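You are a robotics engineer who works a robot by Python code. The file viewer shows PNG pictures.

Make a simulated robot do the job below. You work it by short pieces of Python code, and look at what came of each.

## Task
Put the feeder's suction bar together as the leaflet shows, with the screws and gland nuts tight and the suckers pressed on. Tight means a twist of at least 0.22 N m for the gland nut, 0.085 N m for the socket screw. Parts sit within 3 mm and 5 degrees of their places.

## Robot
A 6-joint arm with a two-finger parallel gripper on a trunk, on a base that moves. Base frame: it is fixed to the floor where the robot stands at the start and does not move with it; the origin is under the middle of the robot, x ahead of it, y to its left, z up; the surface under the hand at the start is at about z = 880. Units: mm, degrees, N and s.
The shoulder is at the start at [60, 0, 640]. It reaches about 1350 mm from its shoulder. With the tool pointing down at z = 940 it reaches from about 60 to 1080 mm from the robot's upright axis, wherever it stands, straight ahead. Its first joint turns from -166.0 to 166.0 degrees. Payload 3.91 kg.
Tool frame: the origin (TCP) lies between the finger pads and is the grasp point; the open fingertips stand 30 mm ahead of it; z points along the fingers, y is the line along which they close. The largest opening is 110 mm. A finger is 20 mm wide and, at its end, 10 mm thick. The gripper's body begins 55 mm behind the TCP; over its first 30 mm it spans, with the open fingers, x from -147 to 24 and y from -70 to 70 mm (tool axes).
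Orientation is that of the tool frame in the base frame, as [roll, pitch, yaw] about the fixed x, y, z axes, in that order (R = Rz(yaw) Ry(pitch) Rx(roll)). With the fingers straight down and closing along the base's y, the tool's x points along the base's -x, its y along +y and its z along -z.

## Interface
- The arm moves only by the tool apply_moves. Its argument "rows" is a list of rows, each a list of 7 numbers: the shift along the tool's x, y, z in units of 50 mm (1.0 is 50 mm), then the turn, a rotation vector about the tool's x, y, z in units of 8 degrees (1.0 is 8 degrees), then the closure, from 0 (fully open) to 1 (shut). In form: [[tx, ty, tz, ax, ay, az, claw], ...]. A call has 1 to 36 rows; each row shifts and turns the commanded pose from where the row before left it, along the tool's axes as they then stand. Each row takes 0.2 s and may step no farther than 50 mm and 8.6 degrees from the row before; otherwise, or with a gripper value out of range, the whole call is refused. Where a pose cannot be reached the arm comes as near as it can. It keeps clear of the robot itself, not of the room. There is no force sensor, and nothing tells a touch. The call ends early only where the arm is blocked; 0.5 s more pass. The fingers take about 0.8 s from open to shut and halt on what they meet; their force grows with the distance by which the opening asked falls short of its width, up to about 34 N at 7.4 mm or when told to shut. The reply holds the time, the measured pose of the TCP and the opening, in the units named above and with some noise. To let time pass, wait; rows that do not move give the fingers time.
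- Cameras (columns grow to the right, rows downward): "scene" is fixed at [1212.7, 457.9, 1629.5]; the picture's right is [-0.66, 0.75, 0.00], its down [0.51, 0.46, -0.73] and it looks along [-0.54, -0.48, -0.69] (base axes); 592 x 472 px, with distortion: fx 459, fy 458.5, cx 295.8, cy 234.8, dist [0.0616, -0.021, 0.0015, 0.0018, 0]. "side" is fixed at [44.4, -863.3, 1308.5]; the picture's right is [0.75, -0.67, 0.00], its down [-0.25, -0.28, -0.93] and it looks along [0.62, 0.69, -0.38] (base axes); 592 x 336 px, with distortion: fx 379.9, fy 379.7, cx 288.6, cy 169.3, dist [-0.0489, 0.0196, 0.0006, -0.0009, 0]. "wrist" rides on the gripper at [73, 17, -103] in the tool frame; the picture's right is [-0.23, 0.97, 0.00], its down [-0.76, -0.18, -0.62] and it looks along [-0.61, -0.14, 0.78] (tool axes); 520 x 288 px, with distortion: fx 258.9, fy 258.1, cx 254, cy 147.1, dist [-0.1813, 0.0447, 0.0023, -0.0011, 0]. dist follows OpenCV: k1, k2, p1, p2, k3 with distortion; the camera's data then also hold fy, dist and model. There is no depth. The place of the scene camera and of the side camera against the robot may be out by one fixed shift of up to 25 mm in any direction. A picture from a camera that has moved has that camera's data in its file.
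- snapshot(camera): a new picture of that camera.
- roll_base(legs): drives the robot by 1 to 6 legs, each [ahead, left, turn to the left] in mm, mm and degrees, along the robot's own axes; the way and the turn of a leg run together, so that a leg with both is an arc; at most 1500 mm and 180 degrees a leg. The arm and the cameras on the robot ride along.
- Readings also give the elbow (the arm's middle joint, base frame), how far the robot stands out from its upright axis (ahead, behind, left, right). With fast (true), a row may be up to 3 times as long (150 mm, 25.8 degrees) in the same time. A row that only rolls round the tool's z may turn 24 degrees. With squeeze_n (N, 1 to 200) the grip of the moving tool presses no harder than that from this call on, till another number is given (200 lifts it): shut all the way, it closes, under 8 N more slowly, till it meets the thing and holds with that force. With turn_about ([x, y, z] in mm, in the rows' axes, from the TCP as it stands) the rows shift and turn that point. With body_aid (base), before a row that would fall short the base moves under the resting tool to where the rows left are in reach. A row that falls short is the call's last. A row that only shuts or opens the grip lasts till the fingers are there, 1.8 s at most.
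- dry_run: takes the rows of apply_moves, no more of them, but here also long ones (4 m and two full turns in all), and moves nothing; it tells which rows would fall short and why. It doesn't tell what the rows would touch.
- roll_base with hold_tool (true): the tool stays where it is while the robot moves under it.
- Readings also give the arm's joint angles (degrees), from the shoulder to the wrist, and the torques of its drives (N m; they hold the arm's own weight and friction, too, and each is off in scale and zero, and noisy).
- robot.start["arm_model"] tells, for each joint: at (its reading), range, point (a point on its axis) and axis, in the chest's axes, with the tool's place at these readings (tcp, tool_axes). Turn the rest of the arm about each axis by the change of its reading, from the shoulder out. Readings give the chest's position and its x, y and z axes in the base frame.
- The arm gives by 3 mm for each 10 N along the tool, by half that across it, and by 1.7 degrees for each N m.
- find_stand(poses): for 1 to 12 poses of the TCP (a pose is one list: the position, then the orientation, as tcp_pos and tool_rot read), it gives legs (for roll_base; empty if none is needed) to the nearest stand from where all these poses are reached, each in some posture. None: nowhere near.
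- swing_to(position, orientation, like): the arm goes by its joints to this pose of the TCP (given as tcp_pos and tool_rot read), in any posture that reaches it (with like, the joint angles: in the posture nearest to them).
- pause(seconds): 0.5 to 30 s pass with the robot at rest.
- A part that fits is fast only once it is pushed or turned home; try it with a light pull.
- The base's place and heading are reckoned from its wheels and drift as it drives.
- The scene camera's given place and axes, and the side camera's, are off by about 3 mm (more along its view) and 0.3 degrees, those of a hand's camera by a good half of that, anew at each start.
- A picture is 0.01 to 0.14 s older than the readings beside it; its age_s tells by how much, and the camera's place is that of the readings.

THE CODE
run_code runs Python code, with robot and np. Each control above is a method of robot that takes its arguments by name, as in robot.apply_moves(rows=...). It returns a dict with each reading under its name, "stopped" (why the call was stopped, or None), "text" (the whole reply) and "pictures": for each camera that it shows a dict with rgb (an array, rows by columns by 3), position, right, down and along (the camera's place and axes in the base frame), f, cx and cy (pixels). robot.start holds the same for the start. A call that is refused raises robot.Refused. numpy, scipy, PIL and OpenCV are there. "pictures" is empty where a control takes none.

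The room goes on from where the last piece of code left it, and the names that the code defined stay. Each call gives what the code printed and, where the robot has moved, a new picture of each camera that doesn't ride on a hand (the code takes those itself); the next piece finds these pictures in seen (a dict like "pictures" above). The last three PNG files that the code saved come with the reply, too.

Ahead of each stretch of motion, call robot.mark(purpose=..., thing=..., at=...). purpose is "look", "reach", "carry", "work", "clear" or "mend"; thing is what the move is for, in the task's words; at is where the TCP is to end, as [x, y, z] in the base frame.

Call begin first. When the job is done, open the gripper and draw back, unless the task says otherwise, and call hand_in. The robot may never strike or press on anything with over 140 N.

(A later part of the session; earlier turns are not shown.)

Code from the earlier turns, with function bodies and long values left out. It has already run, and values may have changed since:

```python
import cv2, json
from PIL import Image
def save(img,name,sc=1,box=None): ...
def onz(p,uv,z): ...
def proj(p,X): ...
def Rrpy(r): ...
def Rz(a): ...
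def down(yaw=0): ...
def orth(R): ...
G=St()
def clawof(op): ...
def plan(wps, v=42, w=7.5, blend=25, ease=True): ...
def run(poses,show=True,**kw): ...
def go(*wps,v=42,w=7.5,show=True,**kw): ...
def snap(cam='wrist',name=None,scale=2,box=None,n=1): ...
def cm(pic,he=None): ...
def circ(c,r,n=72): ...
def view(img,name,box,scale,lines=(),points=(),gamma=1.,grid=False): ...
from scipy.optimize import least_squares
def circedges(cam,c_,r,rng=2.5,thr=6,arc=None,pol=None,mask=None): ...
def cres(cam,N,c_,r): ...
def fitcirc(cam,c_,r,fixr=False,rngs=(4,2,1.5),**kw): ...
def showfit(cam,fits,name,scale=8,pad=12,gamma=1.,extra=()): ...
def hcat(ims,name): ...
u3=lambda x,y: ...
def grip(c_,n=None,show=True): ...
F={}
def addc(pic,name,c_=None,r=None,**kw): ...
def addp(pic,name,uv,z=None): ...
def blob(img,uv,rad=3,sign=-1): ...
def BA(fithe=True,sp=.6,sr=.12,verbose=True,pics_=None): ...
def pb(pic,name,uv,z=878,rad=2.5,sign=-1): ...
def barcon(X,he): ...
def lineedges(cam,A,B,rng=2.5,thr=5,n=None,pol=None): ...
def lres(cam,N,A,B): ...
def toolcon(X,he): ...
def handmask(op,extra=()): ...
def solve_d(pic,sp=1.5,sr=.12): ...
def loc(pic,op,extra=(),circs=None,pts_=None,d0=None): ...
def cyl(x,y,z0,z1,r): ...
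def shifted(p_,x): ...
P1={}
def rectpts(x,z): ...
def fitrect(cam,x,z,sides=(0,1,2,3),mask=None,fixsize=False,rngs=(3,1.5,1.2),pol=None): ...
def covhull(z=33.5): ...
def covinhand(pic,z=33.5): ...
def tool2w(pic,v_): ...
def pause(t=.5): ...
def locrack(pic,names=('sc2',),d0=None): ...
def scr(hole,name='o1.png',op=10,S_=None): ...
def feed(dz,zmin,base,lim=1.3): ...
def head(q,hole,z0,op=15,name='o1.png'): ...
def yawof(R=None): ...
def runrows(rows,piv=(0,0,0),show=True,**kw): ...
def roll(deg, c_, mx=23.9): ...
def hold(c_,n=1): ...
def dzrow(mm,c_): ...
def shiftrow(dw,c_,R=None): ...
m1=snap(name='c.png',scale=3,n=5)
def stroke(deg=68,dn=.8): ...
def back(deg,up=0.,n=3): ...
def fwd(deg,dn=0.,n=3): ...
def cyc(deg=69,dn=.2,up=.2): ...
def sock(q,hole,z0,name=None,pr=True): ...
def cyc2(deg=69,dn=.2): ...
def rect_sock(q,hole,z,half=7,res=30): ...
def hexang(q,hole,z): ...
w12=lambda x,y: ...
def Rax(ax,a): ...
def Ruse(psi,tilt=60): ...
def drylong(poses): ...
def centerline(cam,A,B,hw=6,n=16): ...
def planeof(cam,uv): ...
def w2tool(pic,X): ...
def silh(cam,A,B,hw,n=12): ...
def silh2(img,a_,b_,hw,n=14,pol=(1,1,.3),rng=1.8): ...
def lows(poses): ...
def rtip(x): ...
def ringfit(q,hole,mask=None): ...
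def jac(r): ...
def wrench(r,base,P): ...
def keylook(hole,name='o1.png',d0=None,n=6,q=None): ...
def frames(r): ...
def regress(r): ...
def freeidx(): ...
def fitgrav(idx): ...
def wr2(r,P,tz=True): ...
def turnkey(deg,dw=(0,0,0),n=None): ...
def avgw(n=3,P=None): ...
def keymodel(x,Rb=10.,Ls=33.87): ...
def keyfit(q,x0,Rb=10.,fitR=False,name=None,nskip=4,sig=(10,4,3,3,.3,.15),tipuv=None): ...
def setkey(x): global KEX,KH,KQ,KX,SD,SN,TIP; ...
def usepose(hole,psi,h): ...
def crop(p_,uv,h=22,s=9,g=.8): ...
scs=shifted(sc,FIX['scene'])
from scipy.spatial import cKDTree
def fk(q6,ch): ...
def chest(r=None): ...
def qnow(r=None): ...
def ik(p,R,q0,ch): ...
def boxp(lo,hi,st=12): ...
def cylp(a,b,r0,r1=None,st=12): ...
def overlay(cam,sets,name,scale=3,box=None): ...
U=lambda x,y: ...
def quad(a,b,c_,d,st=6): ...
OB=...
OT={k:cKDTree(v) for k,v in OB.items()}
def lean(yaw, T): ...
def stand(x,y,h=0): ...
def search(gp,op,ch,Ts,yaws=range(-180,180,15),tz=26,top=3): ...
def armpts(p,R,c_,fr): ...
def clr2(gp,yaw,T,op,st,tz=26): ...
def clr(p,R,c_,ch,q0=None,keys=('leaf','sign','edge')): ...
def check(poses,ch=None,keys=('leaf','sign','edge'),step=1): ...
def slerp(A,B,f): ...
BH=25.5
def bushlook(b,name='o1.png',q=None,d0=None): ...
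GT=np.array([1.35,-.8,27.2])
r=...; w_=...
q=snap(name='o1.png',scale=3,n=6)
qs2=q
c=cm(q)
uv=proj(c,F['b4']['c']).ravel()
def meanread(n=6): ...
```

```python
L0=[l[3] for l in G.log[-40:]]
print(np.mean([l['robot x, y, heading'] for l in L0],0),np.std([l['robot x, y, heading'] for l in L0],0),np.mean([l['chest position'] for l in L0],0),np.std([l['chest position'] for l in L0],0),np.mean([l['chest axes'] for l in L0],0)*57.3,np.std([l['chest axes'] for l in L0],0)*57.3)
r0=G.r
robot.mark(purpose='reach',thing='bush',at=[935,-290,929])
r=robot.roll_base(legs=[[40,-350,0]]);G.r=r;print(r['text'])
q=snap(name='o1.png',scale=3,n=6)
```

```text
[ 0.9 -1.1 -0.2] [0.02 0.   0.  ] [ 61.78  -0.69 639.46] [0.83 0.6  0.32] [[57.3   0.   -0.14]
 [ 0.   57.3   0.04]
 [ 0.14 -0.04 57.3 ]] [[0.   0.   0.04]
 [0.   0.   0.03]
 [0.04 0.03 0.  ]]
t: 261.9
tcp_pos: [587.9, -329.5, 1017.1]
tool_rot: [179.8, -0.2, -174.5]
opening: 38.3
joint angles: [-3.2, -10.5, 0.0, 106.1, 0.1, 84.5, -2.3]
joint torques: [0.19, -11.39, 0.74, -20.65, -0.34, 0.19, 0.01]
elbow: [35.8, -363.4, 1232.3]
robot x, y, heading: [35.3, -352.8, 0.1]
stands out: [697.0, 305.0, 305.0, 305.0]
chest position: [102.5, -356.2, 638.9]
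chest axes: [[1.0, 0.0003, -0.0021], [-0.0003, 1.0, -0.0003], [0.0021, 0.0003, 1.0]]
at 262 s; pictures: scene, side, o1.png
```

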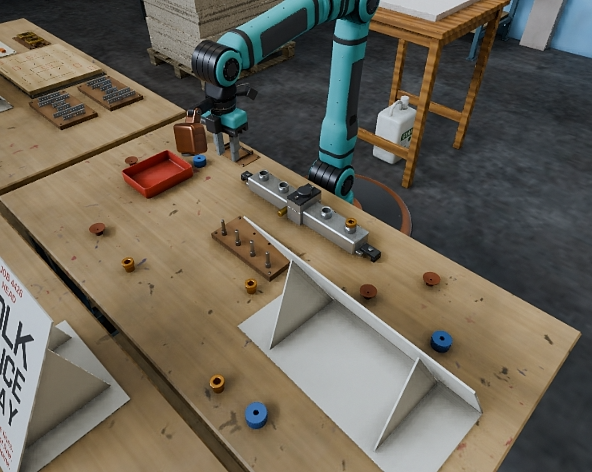

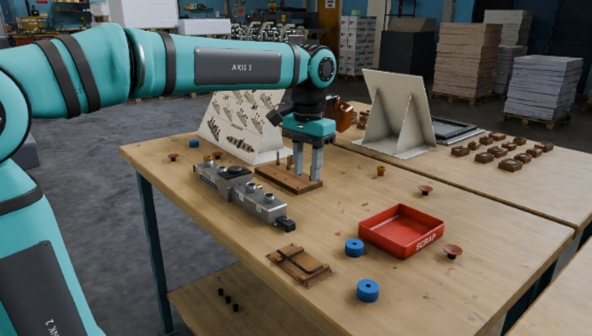

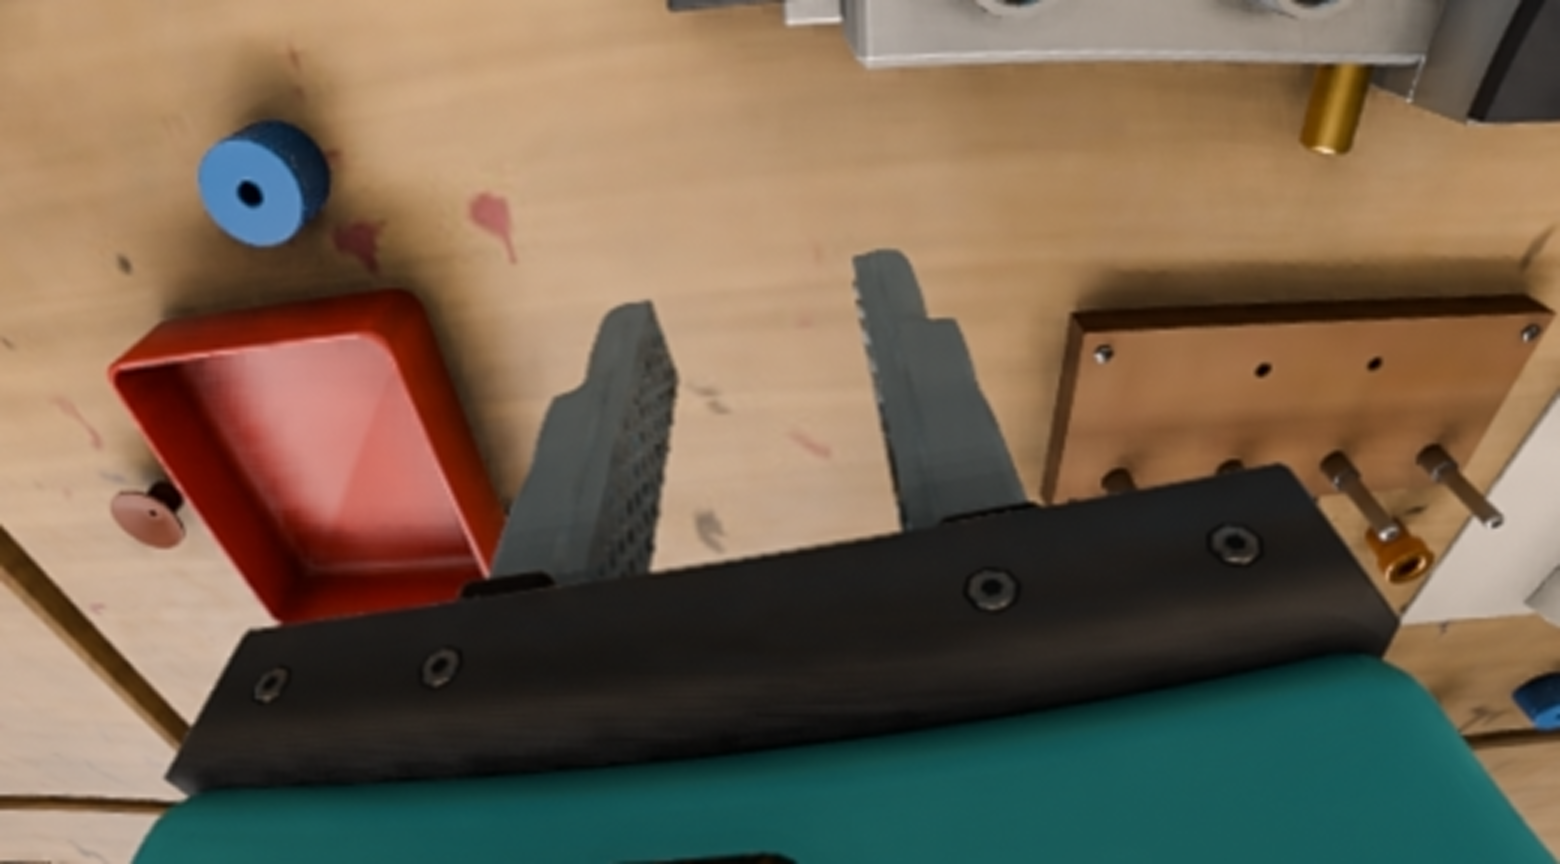

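```python
Gp_old,GR_old=G.p.copy(),G.R.copy()
G.p=G.p+[40.4,-356,0]
q['cmd']=(G.p.copy(),G.R.copy(),G.c);q['d']=np.zeros(6);c=cm(q)
F['rh1']=dict(c=np.array([683.74,-151.54,892.7]),r=0);F['rh2']=dict(c=np.array([686.44,-101.72,892.7]),r=0)
obs={'rA':(1104,354),'rB':(1531,333),'rh1':(1263,370),'rh2':(1374,364),'t8':(490,211),'t9':(710,527),'n2h':(250,193),'t13':(295,57)}
UV={}
for k,v in obs.items():
    uv=U(*v)
    try: uv=np.array(blob(q['rgb'],uv,3,-1)) if k in('rh1','rh2','n2h') else np.array(uv)
    except Exception as e: print(e)
    UV[k]=uv;print(k,uv,proj(c,F[k]['c']).ravel()-uv)
def res(d):
    c_=cm(dict(q,d=d));return np.r_[np.concatenate([(proj(c_,F[k]['c']).ravel()-UV[k])/(.4 if k in('rh1','rh2','n2h','rA','rB') else .8) for k in UV]),(d-[0,0,1,-.1,.08,.25])/[8,8,.7,.15,.15,.6]]
o=least_squares(res,np.zeros(6),loss='soft_l1');print(o.x,np.sqrt(np.diag(np.linalg.inv(o.jac.T@o.jac))),np.round(o.fun,1))
print(qs2['d'])
```

```text
rA [367.67 117.67] [-3.35 -8.52]
rB [510.   110.67] [12.53 -8.29]
rh1 [420.54 122.91] [ 2.29 -0.71]
rh2 [457.79 120.88] [ 2.32 -0.63]
t8 [163.  70.] [-0.44  0.35]
t9 [236.33 175.33] [-0.08 -0.53]
n2h [82.87 64.21] [-1.09  0.91]
t13 [98.   18.67] [-1.81  0.19]
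[-1.99 -3.29  0.87  0.65  0.04  1.02] [0.69 2.76 0.55 0.68 0.15 0.24] [ -9.6 -15.8  16.3 -11.3   0.4   4.3  -2.2   5.2   1.5   0.7  -0.9   0.1
   0.3   0.1   0.2  -0.9  -0.2  -0.4  -0.2   5.   -0.3   1.3]
[-0.77 -1.11  0.99 -0.18  0.11  0.36]
at 262 s; pictures: none, as the robot has not moved
```

```python
UV.pop('rA');UV.pop('rB');o=least_squares(res,np.zeros(6),loss='soft_l1');print(o.x,np.sqrt(np.diag(np.linalg.inv(o.jac.T@o.jac))),np.round(o.fun,1))
qmove=q;dmove=o.x.copy()
BB=np.array([935.5,-289.9,902.2]);GT=np.array([0,-.8,26.4]);Rg=down(-20);tgt=BB+[0,0,45]
poses=plan([(tgt+[-60,-5,50],Rg,None),(tgt+[-8,0,14],Rg,None),(tgt,Rg,None)])
if check(poses)>25:
    run(poses);q=snap(name='o1.png',scale=3,n=6)
def bushfind(q,guess,name='o2.png',rng=6):
    c=cm(q);g=np.array(guess,float)
    # darkest disc near the guess
    uv=proj(c,g).ravel();im=cv2.GaussianBlur(q['rgb'].astype(np.float32).mean(2),(0,0),3);u,v=np.round(uv).astype(int);w=im[v-12:v+13,u-12:u+13];j=np.unravel_index(w.argmin(),w.shape);g=onz(c,(u-12+j[1],v-12+j[0]),g[2])
    fi=fitcirc(c,g,7.0,pol=(1,1,1),rngs=(3,2,1.5));fb=fitcirc(c,[*fi['c'][:2],876.7],9.97,fixr=True,pol=(1,1,1),arc=(0,70),rngs=(3,2,1.5))
    showfit(c,[fi,fb],name,10,14,.7);return fi['c'],fb['c']
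ti,tb=bushfind(q,BB)
```

```text
[-0.85  0.45  2.2  -0.03  0.09  0.34] [0.43 0.81 0.44 0.16 0.15 0.1 ] [ 0.7 -0.2  0.1  0.6 -0.   0.1 -1.1 -1.3  0.   0.3 -0.6 -0.1 -0.1  0.1
  1.7  0.5  0.   0.1]
10 rows; nearest (88, 'sign', 'orange', 9) lowest (120, 'servo', 9) q min [-4, -8, 71, 0, 83, 0] max [-3, 25, 104, 0, 86, 24]
t 264.4 tcp [933.0, -286.5, 950.1] err [-2.5  3.4  2.9] rot err [0.07, 0.19, 0.4] open 38.3 q [-4.8, 23.8, 0.0, 71.4, 0.0, 84.7, 24.4] tq [0.08, -48.6, 0.77, -20.69, -0.37, 0.44, -0.02]
  c [ 936.43 -292.7   902.2 ] r 6.91 rms 0.26 n 47
  c [ 936.56 -292.87  876.7 ] r 9.97 rms 0.14 n 24
at 264 s; pictures: scene, side, o1.png, o2.png
```

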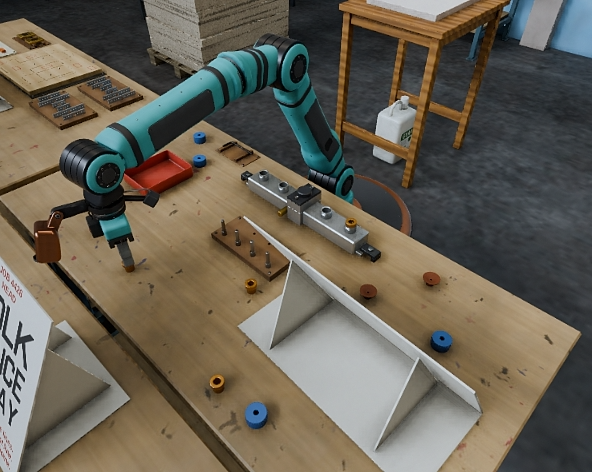

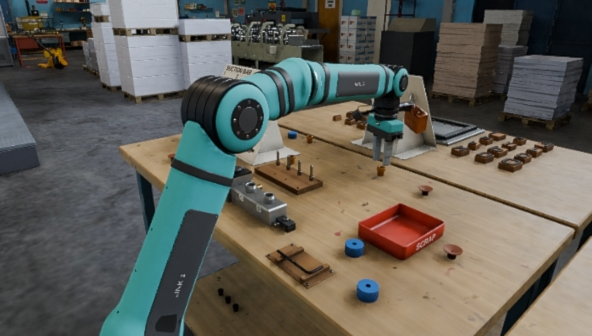

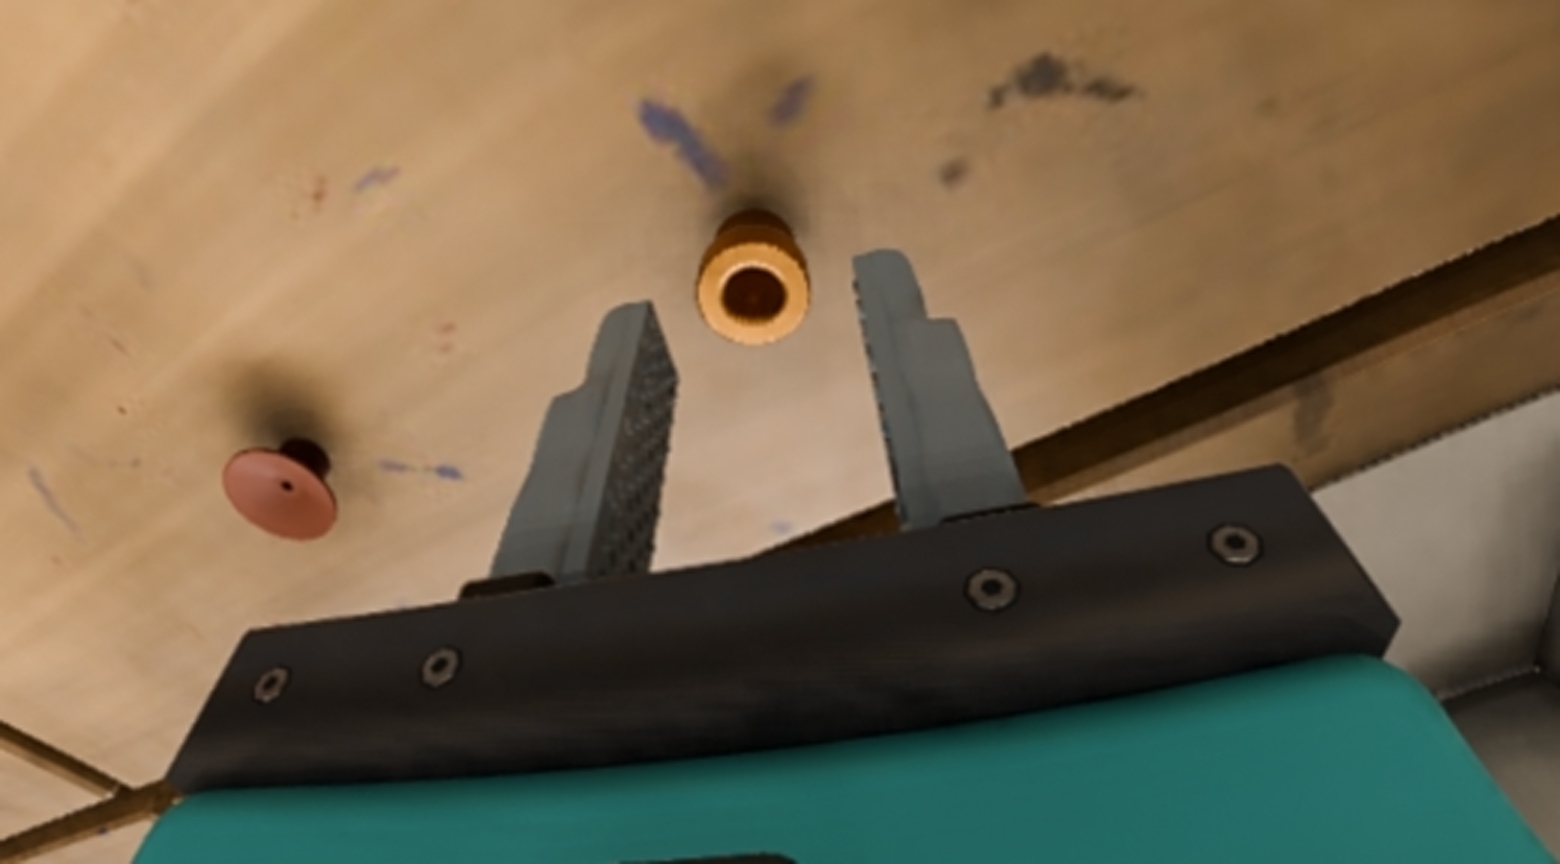

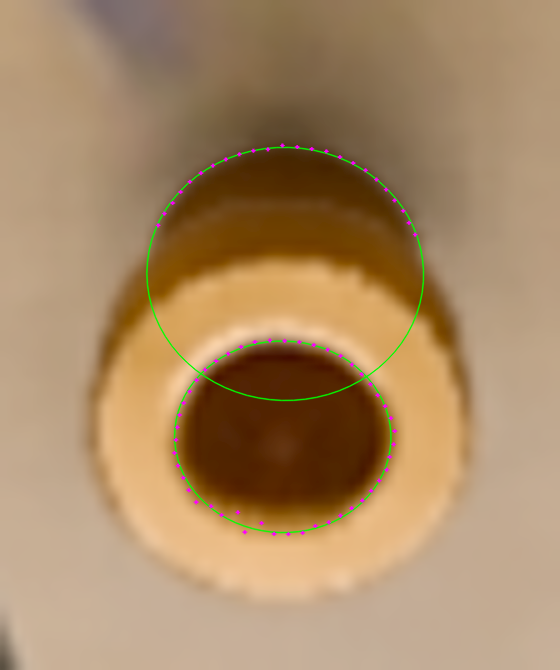

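```python
q['d']=np.array([0,0,1.8,0,0,0]);ti,tb=bushfind(q,ti,None)
ctr=np.array([*((ti+tb)/2)[:2],902.2]);pg=ctr-G.R@GT-[0,0,1.5]
go((pg,None,clawof(33)));grip(1,20)
def inhand(name='o1.png'):
    q1=snap(n=4);q1['d']=np.zeros(6);c=cm(q1)
    top=tool2w(q1,GT);fi=fitcirc(c,top,7.0,pol=(1,1,1),rngs=(3,2,1.5));fb=fitcirc(c,[*fi['c'][:2],top[2]-BH],9.97,pol=(1,1,1),arc=(0,60),rngs=(2,1.5))
    print('in hand',w2tool(q1,fi['c']),w2tool(q1,fb['c']));showfit(c,[fi,fb],name,10,25,.7);return q1,w2tool(q1,fi['c'])
q1,g_=inhand()
```

```text
c [ 937.22 -293.24  902.2 ] r 6.99 rms 0.27 n 47
  c [ 937.12 -293.27  876.7 ] r 9.97 rms 0.13 n 23
t 265.2 tcp [935.6, -290.5, 928.4] err [-1.84  2.    1.3 ] rot err [0.07, 0.19, 0.4] open 33.2 q [-4.6, 24.0, 0.0, 73.3, 0.0, 82.6, 24.1] tq [-0.23, -48.73, 1.03, -20.56, -0.44, 0.34, -0.02]
t 266.1 tcp [935.5, -290.3, 928.7] err [-1.94  2.2   1.6 ] rot err [0.1, 0.28, 0.4] open 23.8 q [-4.6, 24.1, 0.0, 73.2, 0.0, 82.8, 24.2] tq [-0.21, -49.21, 0.62, -20.4, -0.41, 0.32, -0.04]
in hand [-0.57 -0.63 26.4 ] [-0.49 -0.59 51.9 ]
  c [ 937.76 -293.29  900.7 ] r 7.10 rms 0.32 n 53
  c [ 937.69 -293.23  875.2 ] r 9.92 rms 0.14 n 22
at 266 s; pictures: scene, side, o1.png
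```

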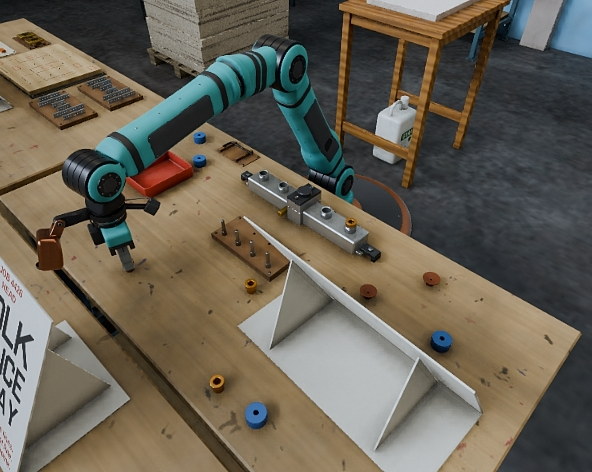

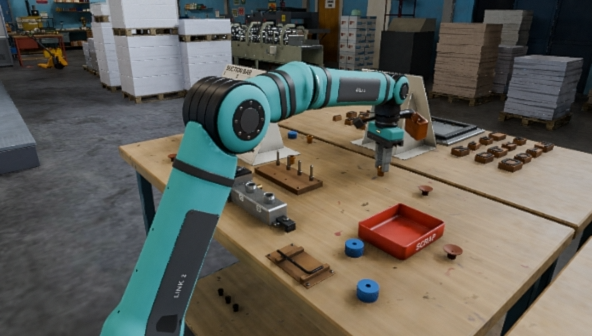

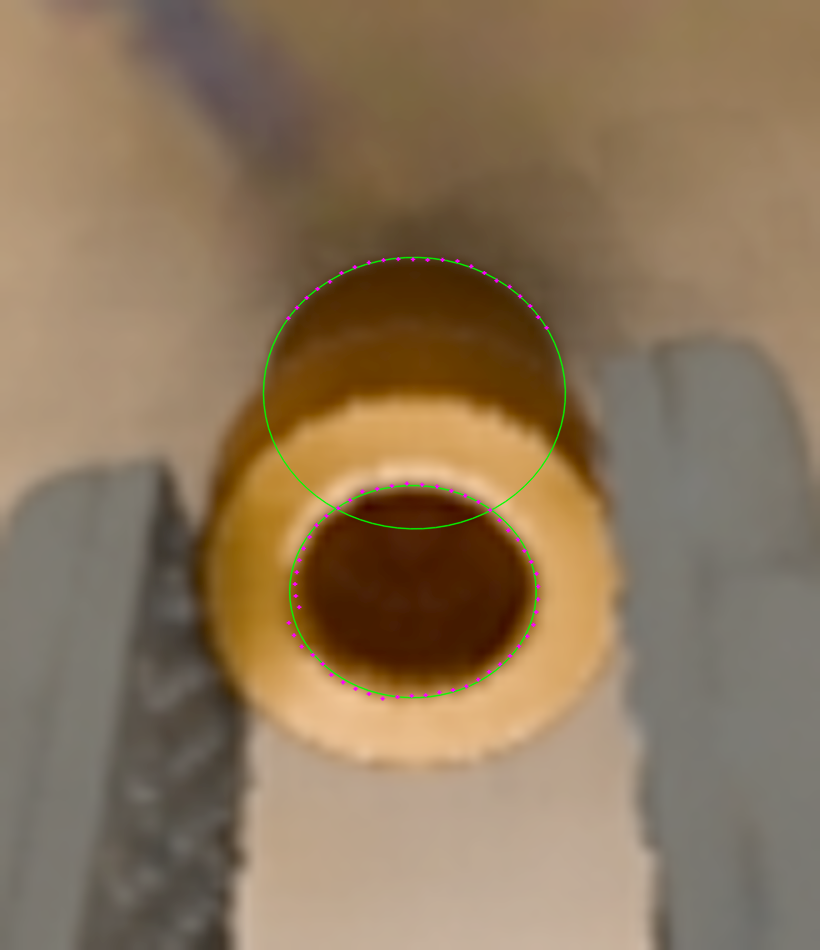

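```python
GT=np.array([-.55,-.7,26.4]);DB=np.array([-.5,0.5,1.2])
def carry_bush(b,Rp,via,h=5):
    B=F[b]['c'];ph=B+[0,0,h+BH]-Rp@GT-DB
    return plan(via+[(ph+[18,-10,26],Rp,None),(ph+[0,0,8],Rp,None),(ph,Rp,None)]),ph
poses,ph=carry_bush('b3',down(-12),[(G.p+[0,0,28],None,None),(G.p+[-60,35,85],None,None)])
if check(poses)>25:
    robot.mark(purpose='carry',thing='bush',at=(ph-[0,0,22]).tolist())
    r=run(poses);print(wr2(r,G.p+G.R@GT));q=bushlook('b3',d0=[*DB,0,0,.3]);save(q['rgb'],'o2.png',3)
```

```text
14 rows; nearest (87, 'sign', 'orange', 0) lowest (123, 'servo', 0) q min [-35, -6, 71, 0, 81, 24] max [-4, 24, 104, 0, 88, 47]
t 270.0 tcp [541.4, -49.3, 992.8] err [-2.03 -1.49  2.91] rot err [0.26, 0.25, 0.5] open 23.8 q [-35.0, -5.8, 0.0, 104.3, 0.3, 81.5, 46.4] tq [-0.13, -17.35, 0.88, -20.73, -0.36, 0.3, -0.06]
[ 0.14 -0.14 -0.17 -0.04]
loc 112 d [-2.05 -0.45  0.78 -0.3   0.05  0.38] tcp [541.39 -48.26 990.68] cost 248.0 ['b1', 'b2', 'u4', 'b1f', 'b2f', 'b3f', 'b4f', 'r1', 'db', 'dt']
bore in tool [-0.53 -0.79 26.4 ] bottom-boss [-2.35  0.78  4.59] top-boss [-1.6  -1.17 30.09] foot seen off [0.13 0.22]
at 270 s; pictures: scene, side, o1.png, o2.png
```

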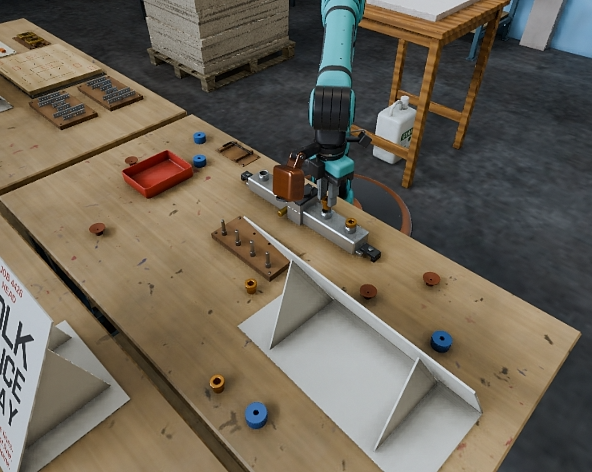

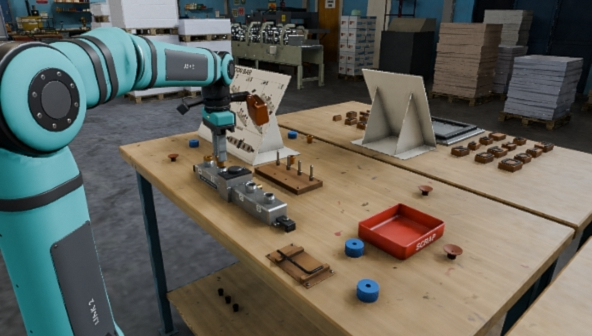

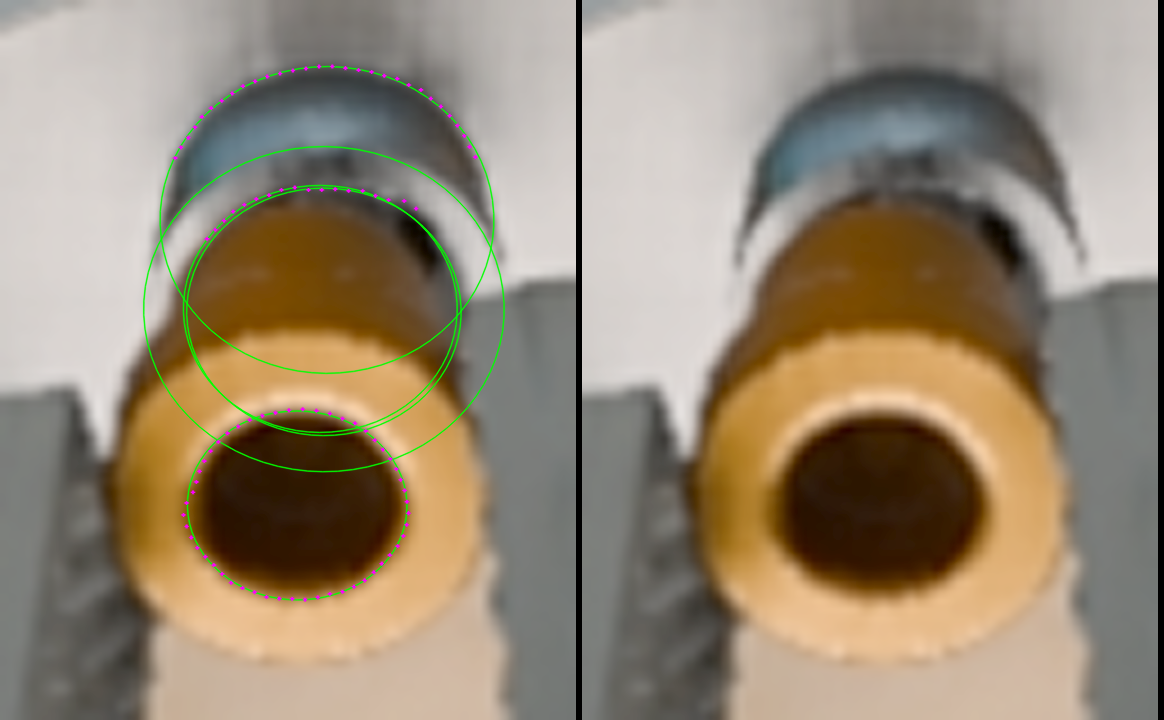

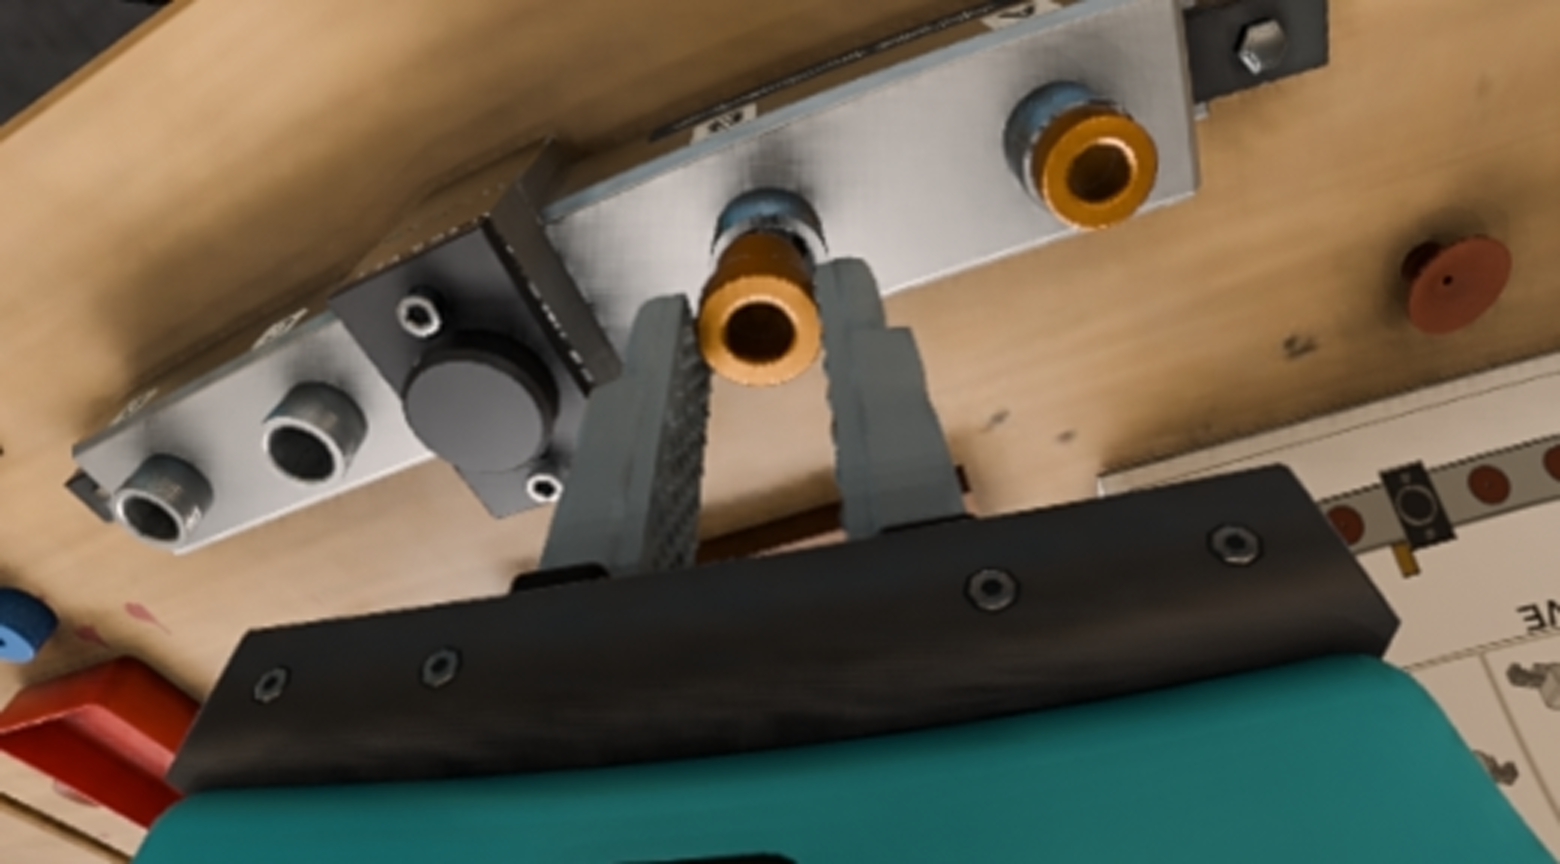

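```python
def fz(): return wr2(G.r,G.p+G.R@GT)
go((G.p+[1.3,1.3,-3],None,None));q=bushlook('b3',None)
e=(q['et']-q['ef']);print('off',e)
if np.hypot(*e[:2])<1.2:
    go((G.p+[-.7*e[0],-.7*e[1],-(e[2]-BH)-2.5],None,None));w_=fz();print(w_)
q=bushlook('b3')
```

```text
t 270.5 tcp [541.0, -48.2, 989.4] err [-3.73 -1.69  2.51] rot err [0.16, 0.27, 0.5] open 23.8 q [-35.0, -5.6, 0.0, 104.4, 0.3, 81.2, 46.4] tq [-0.84, -18.28, 0.61, -20.7, -0.38, 0.25, 0.04]
loc 113 d [-2.42 -1.36  1.84 -0.06 -0.02  0.43] tcp [542.31 -47.87 988.73] cost 280.8 ['b1', 'b2', 'u4', 'b1f', 'b2f', 'b3f', 'b4f', 'r1', 'r2', 'db', 'dt']
bore in tool [-0.51 -0.79 26.4 ] bottom-boss [-1.61  0.62  2.64] top-boss [-0.66 -0.66 28.14] foot seen off [ 0.03 -0.03]
off [-0.69 -0.63 28.14]
t 271.1 tcp [540.9, -47.0, 985.8] err [-4.31 -0.93  4.05] rot err [0.26, 0.25, 0.5] open 23.8 q [-35.0, -5.6, 0.0, 104.8, 0.3, 80.7, 46.4] tq [-0.91, -17.41, 0.69, -20.11, -0.41, 0.37, 0.03]
[0.38 0.11 0.65 0.04]
loc 114 d [-1.88 -0.89  1.73 -0.39  0.12  0.33] tcp [543.33 -46.96 983.48] cost 279.0 ['b1', 'b2', 'u4', 'b1f', 'b2f', 'b3f', 'b4f', 'r1', 'db', 'dt']
bore in tool [-0.52 -0.8  26.4 ] bottom-boss [ 0.3   0.48 -2.61] top-boss [ 0.3   0.08 22.89] foot seen off [0.12 0.42]
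at 271 s; pictures: scene, side, o1.png
```

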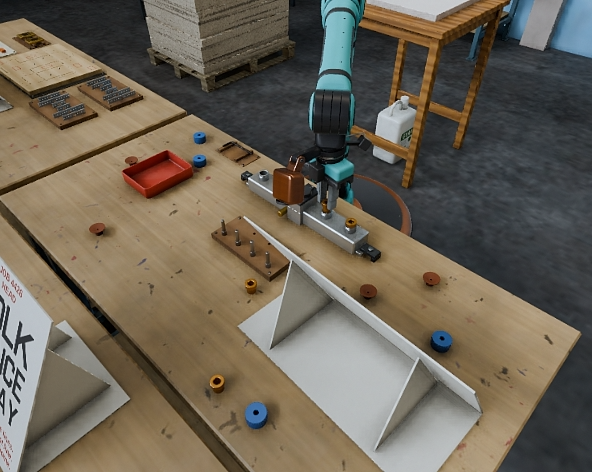

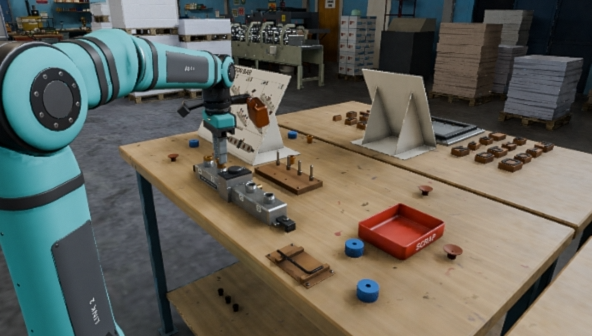

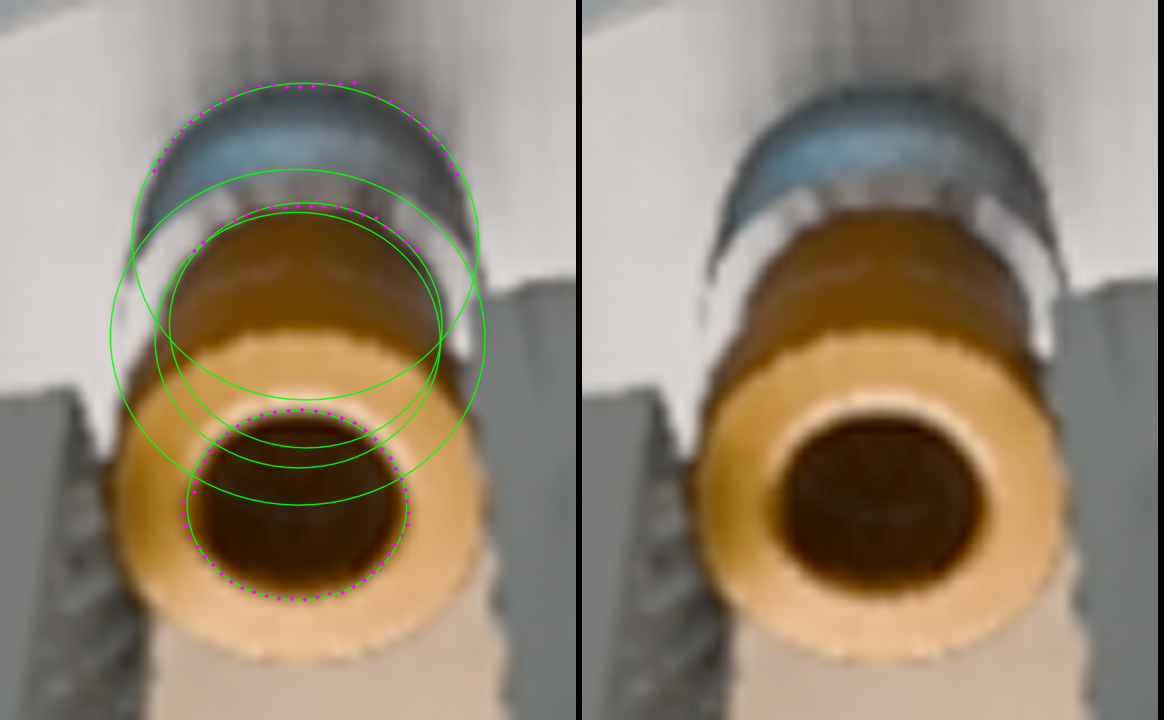

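```python
robot.mark(purpose='work',thing='bush',at=(G.p-[0,0,17]).tolist())
def seat(dist,fmin=4.5,step=2,nmax=2):
    run([(G.p-[0,0,dist*.6],G.R,G.c),(G.p-[0,0,dist-2],G.R,G.c),(G.p-[0,0,dist],G.R,G.c)]);w_=fz();print(w_)
    for i in range(nmax):
        if w_[2]>=fmin: break
        go((G.p-[0,0,step],None,None));w_=fz();print(w_)
    return w_
seat(16.5);q=bushlook('b3')
```

```text
t 272.0 tcp [541.6, -47.2, 970.9] err [-3.61 -1.13  5.65] rot err [0.26, 0.25, 0.5] open 23.8 q [-35.0, -5.4, 0.0, 106.2, 0.3, 79.1, 46.4] tq [-0.56, -16.86, 0.63, -18.18, -0.53, 0.61, -0.05]
[ 0.95  1.13  3.27 -0.05]
t 272.3 tcp [541.6, -47.2, 970.9] err [-3.61 -1.13  7.65] rot err [0.24, 0.16, 0.5] open 23.8 q [-35.0, -5.4, 0.0, 106.2, 0.3, 79.0, 46.5] tq [-1.58, -14.59, 0.75, -18.36, -0.05, 0.48, -0.05]
[ 1.41 -1.03  4.33 -0.04]
t 273.0 tcp [540.8, -47.2, 969.2] err [-4.41 -1.13  7.95] rot err [0.24, 0.15, 0.4] open 24.1 q [-35.1, -5.3, 0.0, 106.4, 0.2, 78.9, 46.7] tq [-1.84, -11.56, 1.03, -14.75, 0.12, 0.17, -0.09]
[ 0.76 -2.29 10.97 -0.07]
loc 115 d [-1.66 -0.3   5.63 -0.42  0.14  0.18] tcp [543.56 -46.36 966.88] cost 334.1 ['b1', 'b2', 'u4', 'b1f', 'b2f', 'b4f', 'r1', 'r2', 'db', 'dt']
bore in tool [-1.58 -0.96 26.4 ] bottom-boss [ -0.09   0.76 -19.2 ] top-boss [1.52 0.29 6.3 ] foot seen off [0.17 0.67]
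at 273 s; pictures: scene, side, o1.png
```

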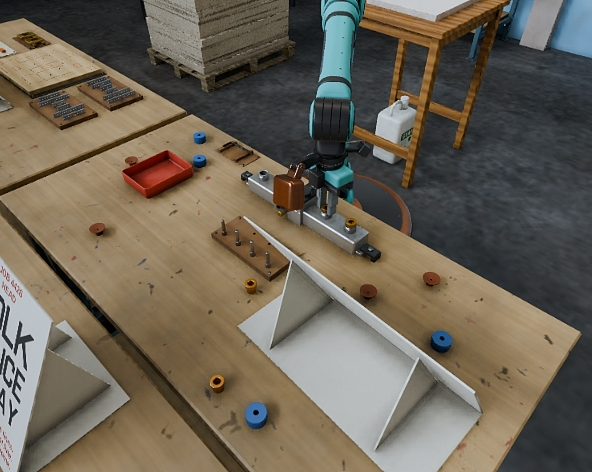

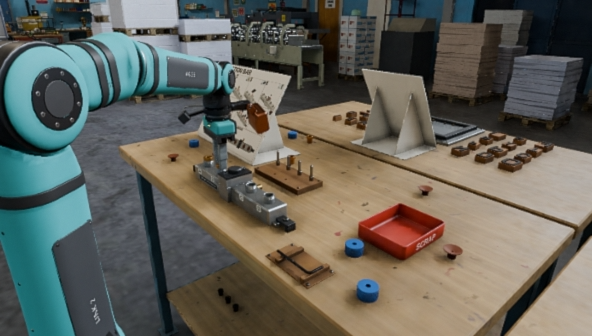

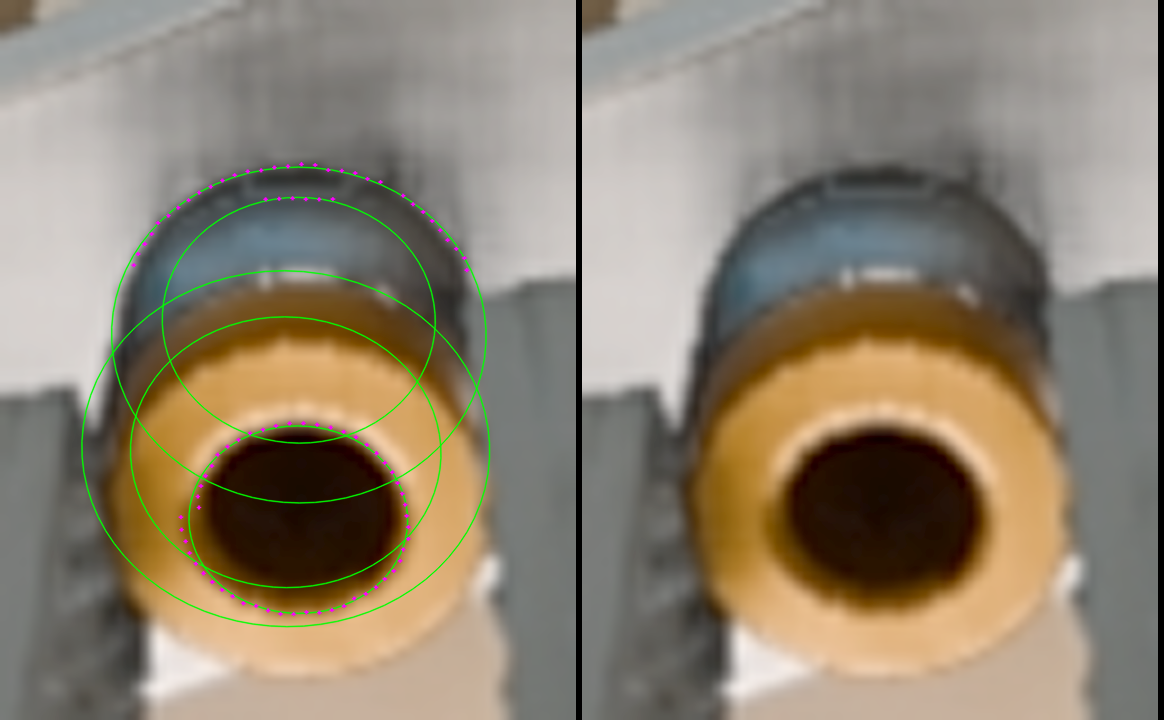

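```python
BARC=np.array([540.05,-119.7,0]);RB=Rz(-2.66)
IT={}
IT['bar']=np.vstack([boxp((-22,-180,877),(22,180,918),8),boxp((-36,-22,877),(36,22,945),8),boxp((-15,-230,877),(15,230,912),8),cylp((0,0,944),(0,0,955),18,st=8),cylp((36,-30,897),(70,-30,897),8,st=8)])@RB.T+BARC
for b in('b1','b2','b3','b4'): IT[b]=cylp((*F[b]['c'][:2],918),(*F[b]['c'][:2],942.2),13.5,st=6)
STEM={k:np.array(P1[k]) for k in('stem1','stem2','stem3','stem4')}
for k,v in STEM.items(): IT[k]=cylp((*v[:2],893),(*v[:2],935.5),6,st=6)
IT['rack']=boxp((-50,-102,877),(50,102,893),8)@Rz(-3.4).T+[712,-127,0]
IT['tray']=boxp((-78,-62,877),(78,62,912),8)@Rz(-3).T+[668,-528,0]
for k in('blue1','blue2','blue3','blue4'): IT[k]=cylp((*P1[k][:2],877),(*P1[k][:2],898),18,st=8)
for k in('suckA','suckB','suckC','suckD'): IT[k]=cylp((*P1[k][:2],877),(*P1[k][:2],894),19,st=8)
for k in('nutC','nutD'): IT[k]=cylp((*P1[k][:2],877),(*P1[k][:2],902),12.5,st=6)
def setitems(skip=()):
    OB['items']=np.vstack([v for k,v in IT.items() if k not in skip]);OT['items']=cKDTree(OB['items'])
def check(poses,skip=(),ch=None,held=None,verbose=False):
    setitems(skip);ch=chest() if ch is None else ch;q=qnow();W={};lo=(999,);J=[]
    for i,(p,R,c_) in enumerate(poses):
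        a=clr(p,R,c_,ch,q,('leaf','sign','edge','items'));q=a['q'];J.append(q)
        if held is not None:
            Hh=p+held@R.T
            a['D']['held']=(round(min(OT[k].query(Hh)[0].min() for k in('items','leaf'))),'')
        for k,v in a['D'].items():
            if k not in W or v[0]<W[k][0]: W[k]=(v[0],v[1],i)
        if a['low'][0]<lo[0]: lo=(*a['low'],i)
        if a['e']>1: print('unreached',i,a['e']);W['reach']=(-1,'',i)
        if verbose: print(i,np.round(p),a['D'],a['low'])
    J=np.array(J);print(len(poses),'rows',{k:v for k,v in W.items() if v[0]<120},'lowest',lo,'q min',np.round(J.min(0)).astype(int).tolist(),'max',np.round(J.max(0)).astype(int).tolist())
    return min(v[0] for v in W.values())
im=overlay(scs,IT,None,3,(100,110,500,440));Image.fromarray(im).save('o1.png')
setitems(['nutC']);ch=chest();GTt=np.array([-2,-.8,27.])
for T in(-24,-27,-30):
    for yaw in(-100,-90,-80,-70):
        R_=lean(yaw,T);p=np.array([802.9,-43.8,902.2])-R_@GTt
        a=clr(p,R_,clawof(36),ch,None,('leaf','items'));b=clr(p+[0,0,18],R_,clawof(36),ch,None,('leaf','items'));print(T,yaw,a['D'],a['low'],b['D']['leaf'])
```

```text
-24 -100 {'leaf': (22, 'cam'), 'items': (6, 'orange')} (41, 'orange') (18, 'cam')
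-24 -90 {'leaf': (19, 'cam'), 'items': (9, 'fing')} (41, 'orange') (17, 'cam')
-24 -80 {'leaf': (18, 'cam'), 'items': (10, 'fing')} (41, 'orange') (15, 'cam')
-24 -70 {'leaf': (16, 'cam'), 'items': (10, 'fing')} (41, 'orange') (12, 'cam')
-27 -100 {'leaf': (28, 'cam'), 'items': (5, 'orange')} (33, 'orange') (25, 'cam')
-27 -90 {'leaf': (26, 'cam'), 'items': (9, 'fing')} (33, 'orange') (24, 'cam')
-27 -80 {'leaf': (25, 'cam'), 'items': (10, 'fing')} (33, 'orange') (23, 'cam')
-27 -70 {'leaf': (24, 'cam'), 'items': (11, 'fing')} (33, 'orange') (19, 'cam')
-30 -100 {'leaf': (35, 'cam'), 'items': (5, 'orange')} (24, 'orange') (33, 'cam')
-30 -90 {'leaf': (33, 'cam'), 'items': (10, 'fing')} (24, 'orange') (32, 'cam')
-30 -80 {'leaf': (33, 'cam'), 'items': (10, 'fing')} (24, 'orange') (30, 'cam')
-30 -70 {'leaf': (30, 'cam'), 'items': (11, 'fing')} (24, 'orange') (26, 'cam')
at 273 s; pictures: o1.png
```

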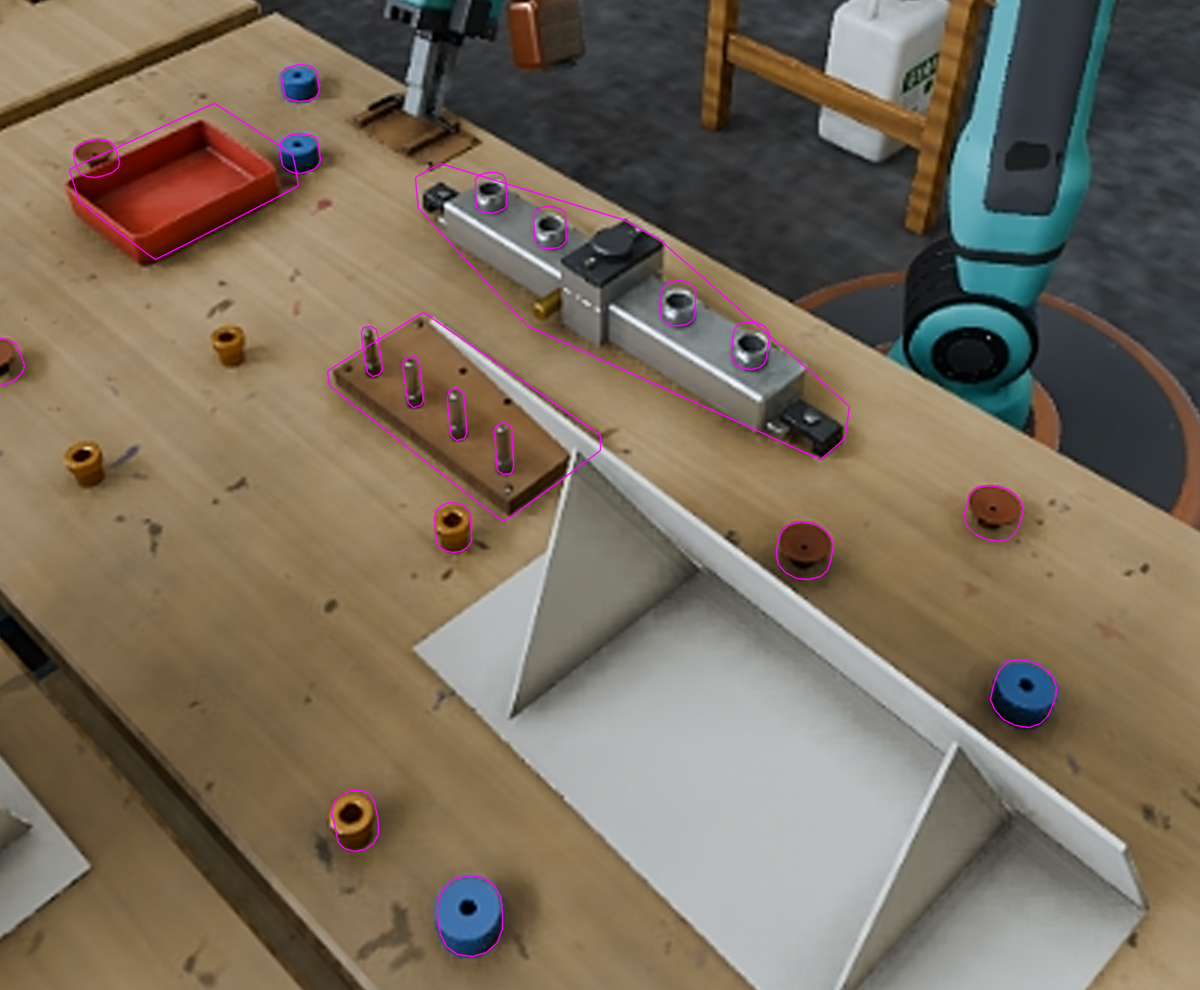

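```python
DB=np.array([-1.8,-.7,1.7])
RC=lean(-78,-28);CC=np.array([802.9,-43.8,902.2]);pC=CC-RC@GTt-[0,0,1.5];hov=pC+[0,0,19]
p0,R0,c0=G.p.copy(),G.R.copy(),G.c
G.c=clawof(34)
poses=plan([(G.p+[0,0,28],None,clawof(36)),((620,-75,1030),slerp(G.R,RC,.3),None),((765,-105,1010),slerp(G.R,RC,.95),None),(hov+[-3,-12,22],RC,None),(hov,RC,None)])
G.c=c0
if check(poses,skip=['nutC','b3'])>=15:
    robot.mark(purpose='clear',thing='bush',at=(G.p+[0,0,28]).tolist());grip(clawof(34),show=False)
    robot.mark(purpose='reach',thing='bush',at=pC.tolist())
    run(poses);q=snap(name='o1.png',scale=3,n=6);q['d']=np.array([-1,0,1.7,0,0,.3])
    c=cm(q);uv=proj(c,CC).ravel();print(uv);view(c['rgb'],'o2.png',(uv[0]-35,uv[1]-35,uv[0]+35,uv[1]+35),10,[proj(c,circ(CC,12.5)),proj(c,circ(CC,7))],gamma=.7)
```

```text
13 rows {'leaf': (25, 'cam', 12), 'items': (21, 'fing', 12)} lowest (47, 'orange', 12) q min [-35, -5, 85, 0, 77, 47] max [-13, 16, 105, 29, 87, 88]
t 276.7 tcp [801.3, -50.9, 946.9] err [-4.65  3.41  2.42] rot err [0.22, 0.41, 0.59] open 36.2 q [-16.3, 15.5, 0.0, 86.5, 28.9, 77.7, 87.6] tq [0.08, -40.76, 1.07, -20.35, 0.31, 0.4, -0.06]
[257.91 110.79]
at 277 s; pictures: scene, side, o1.png, o2.png
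```

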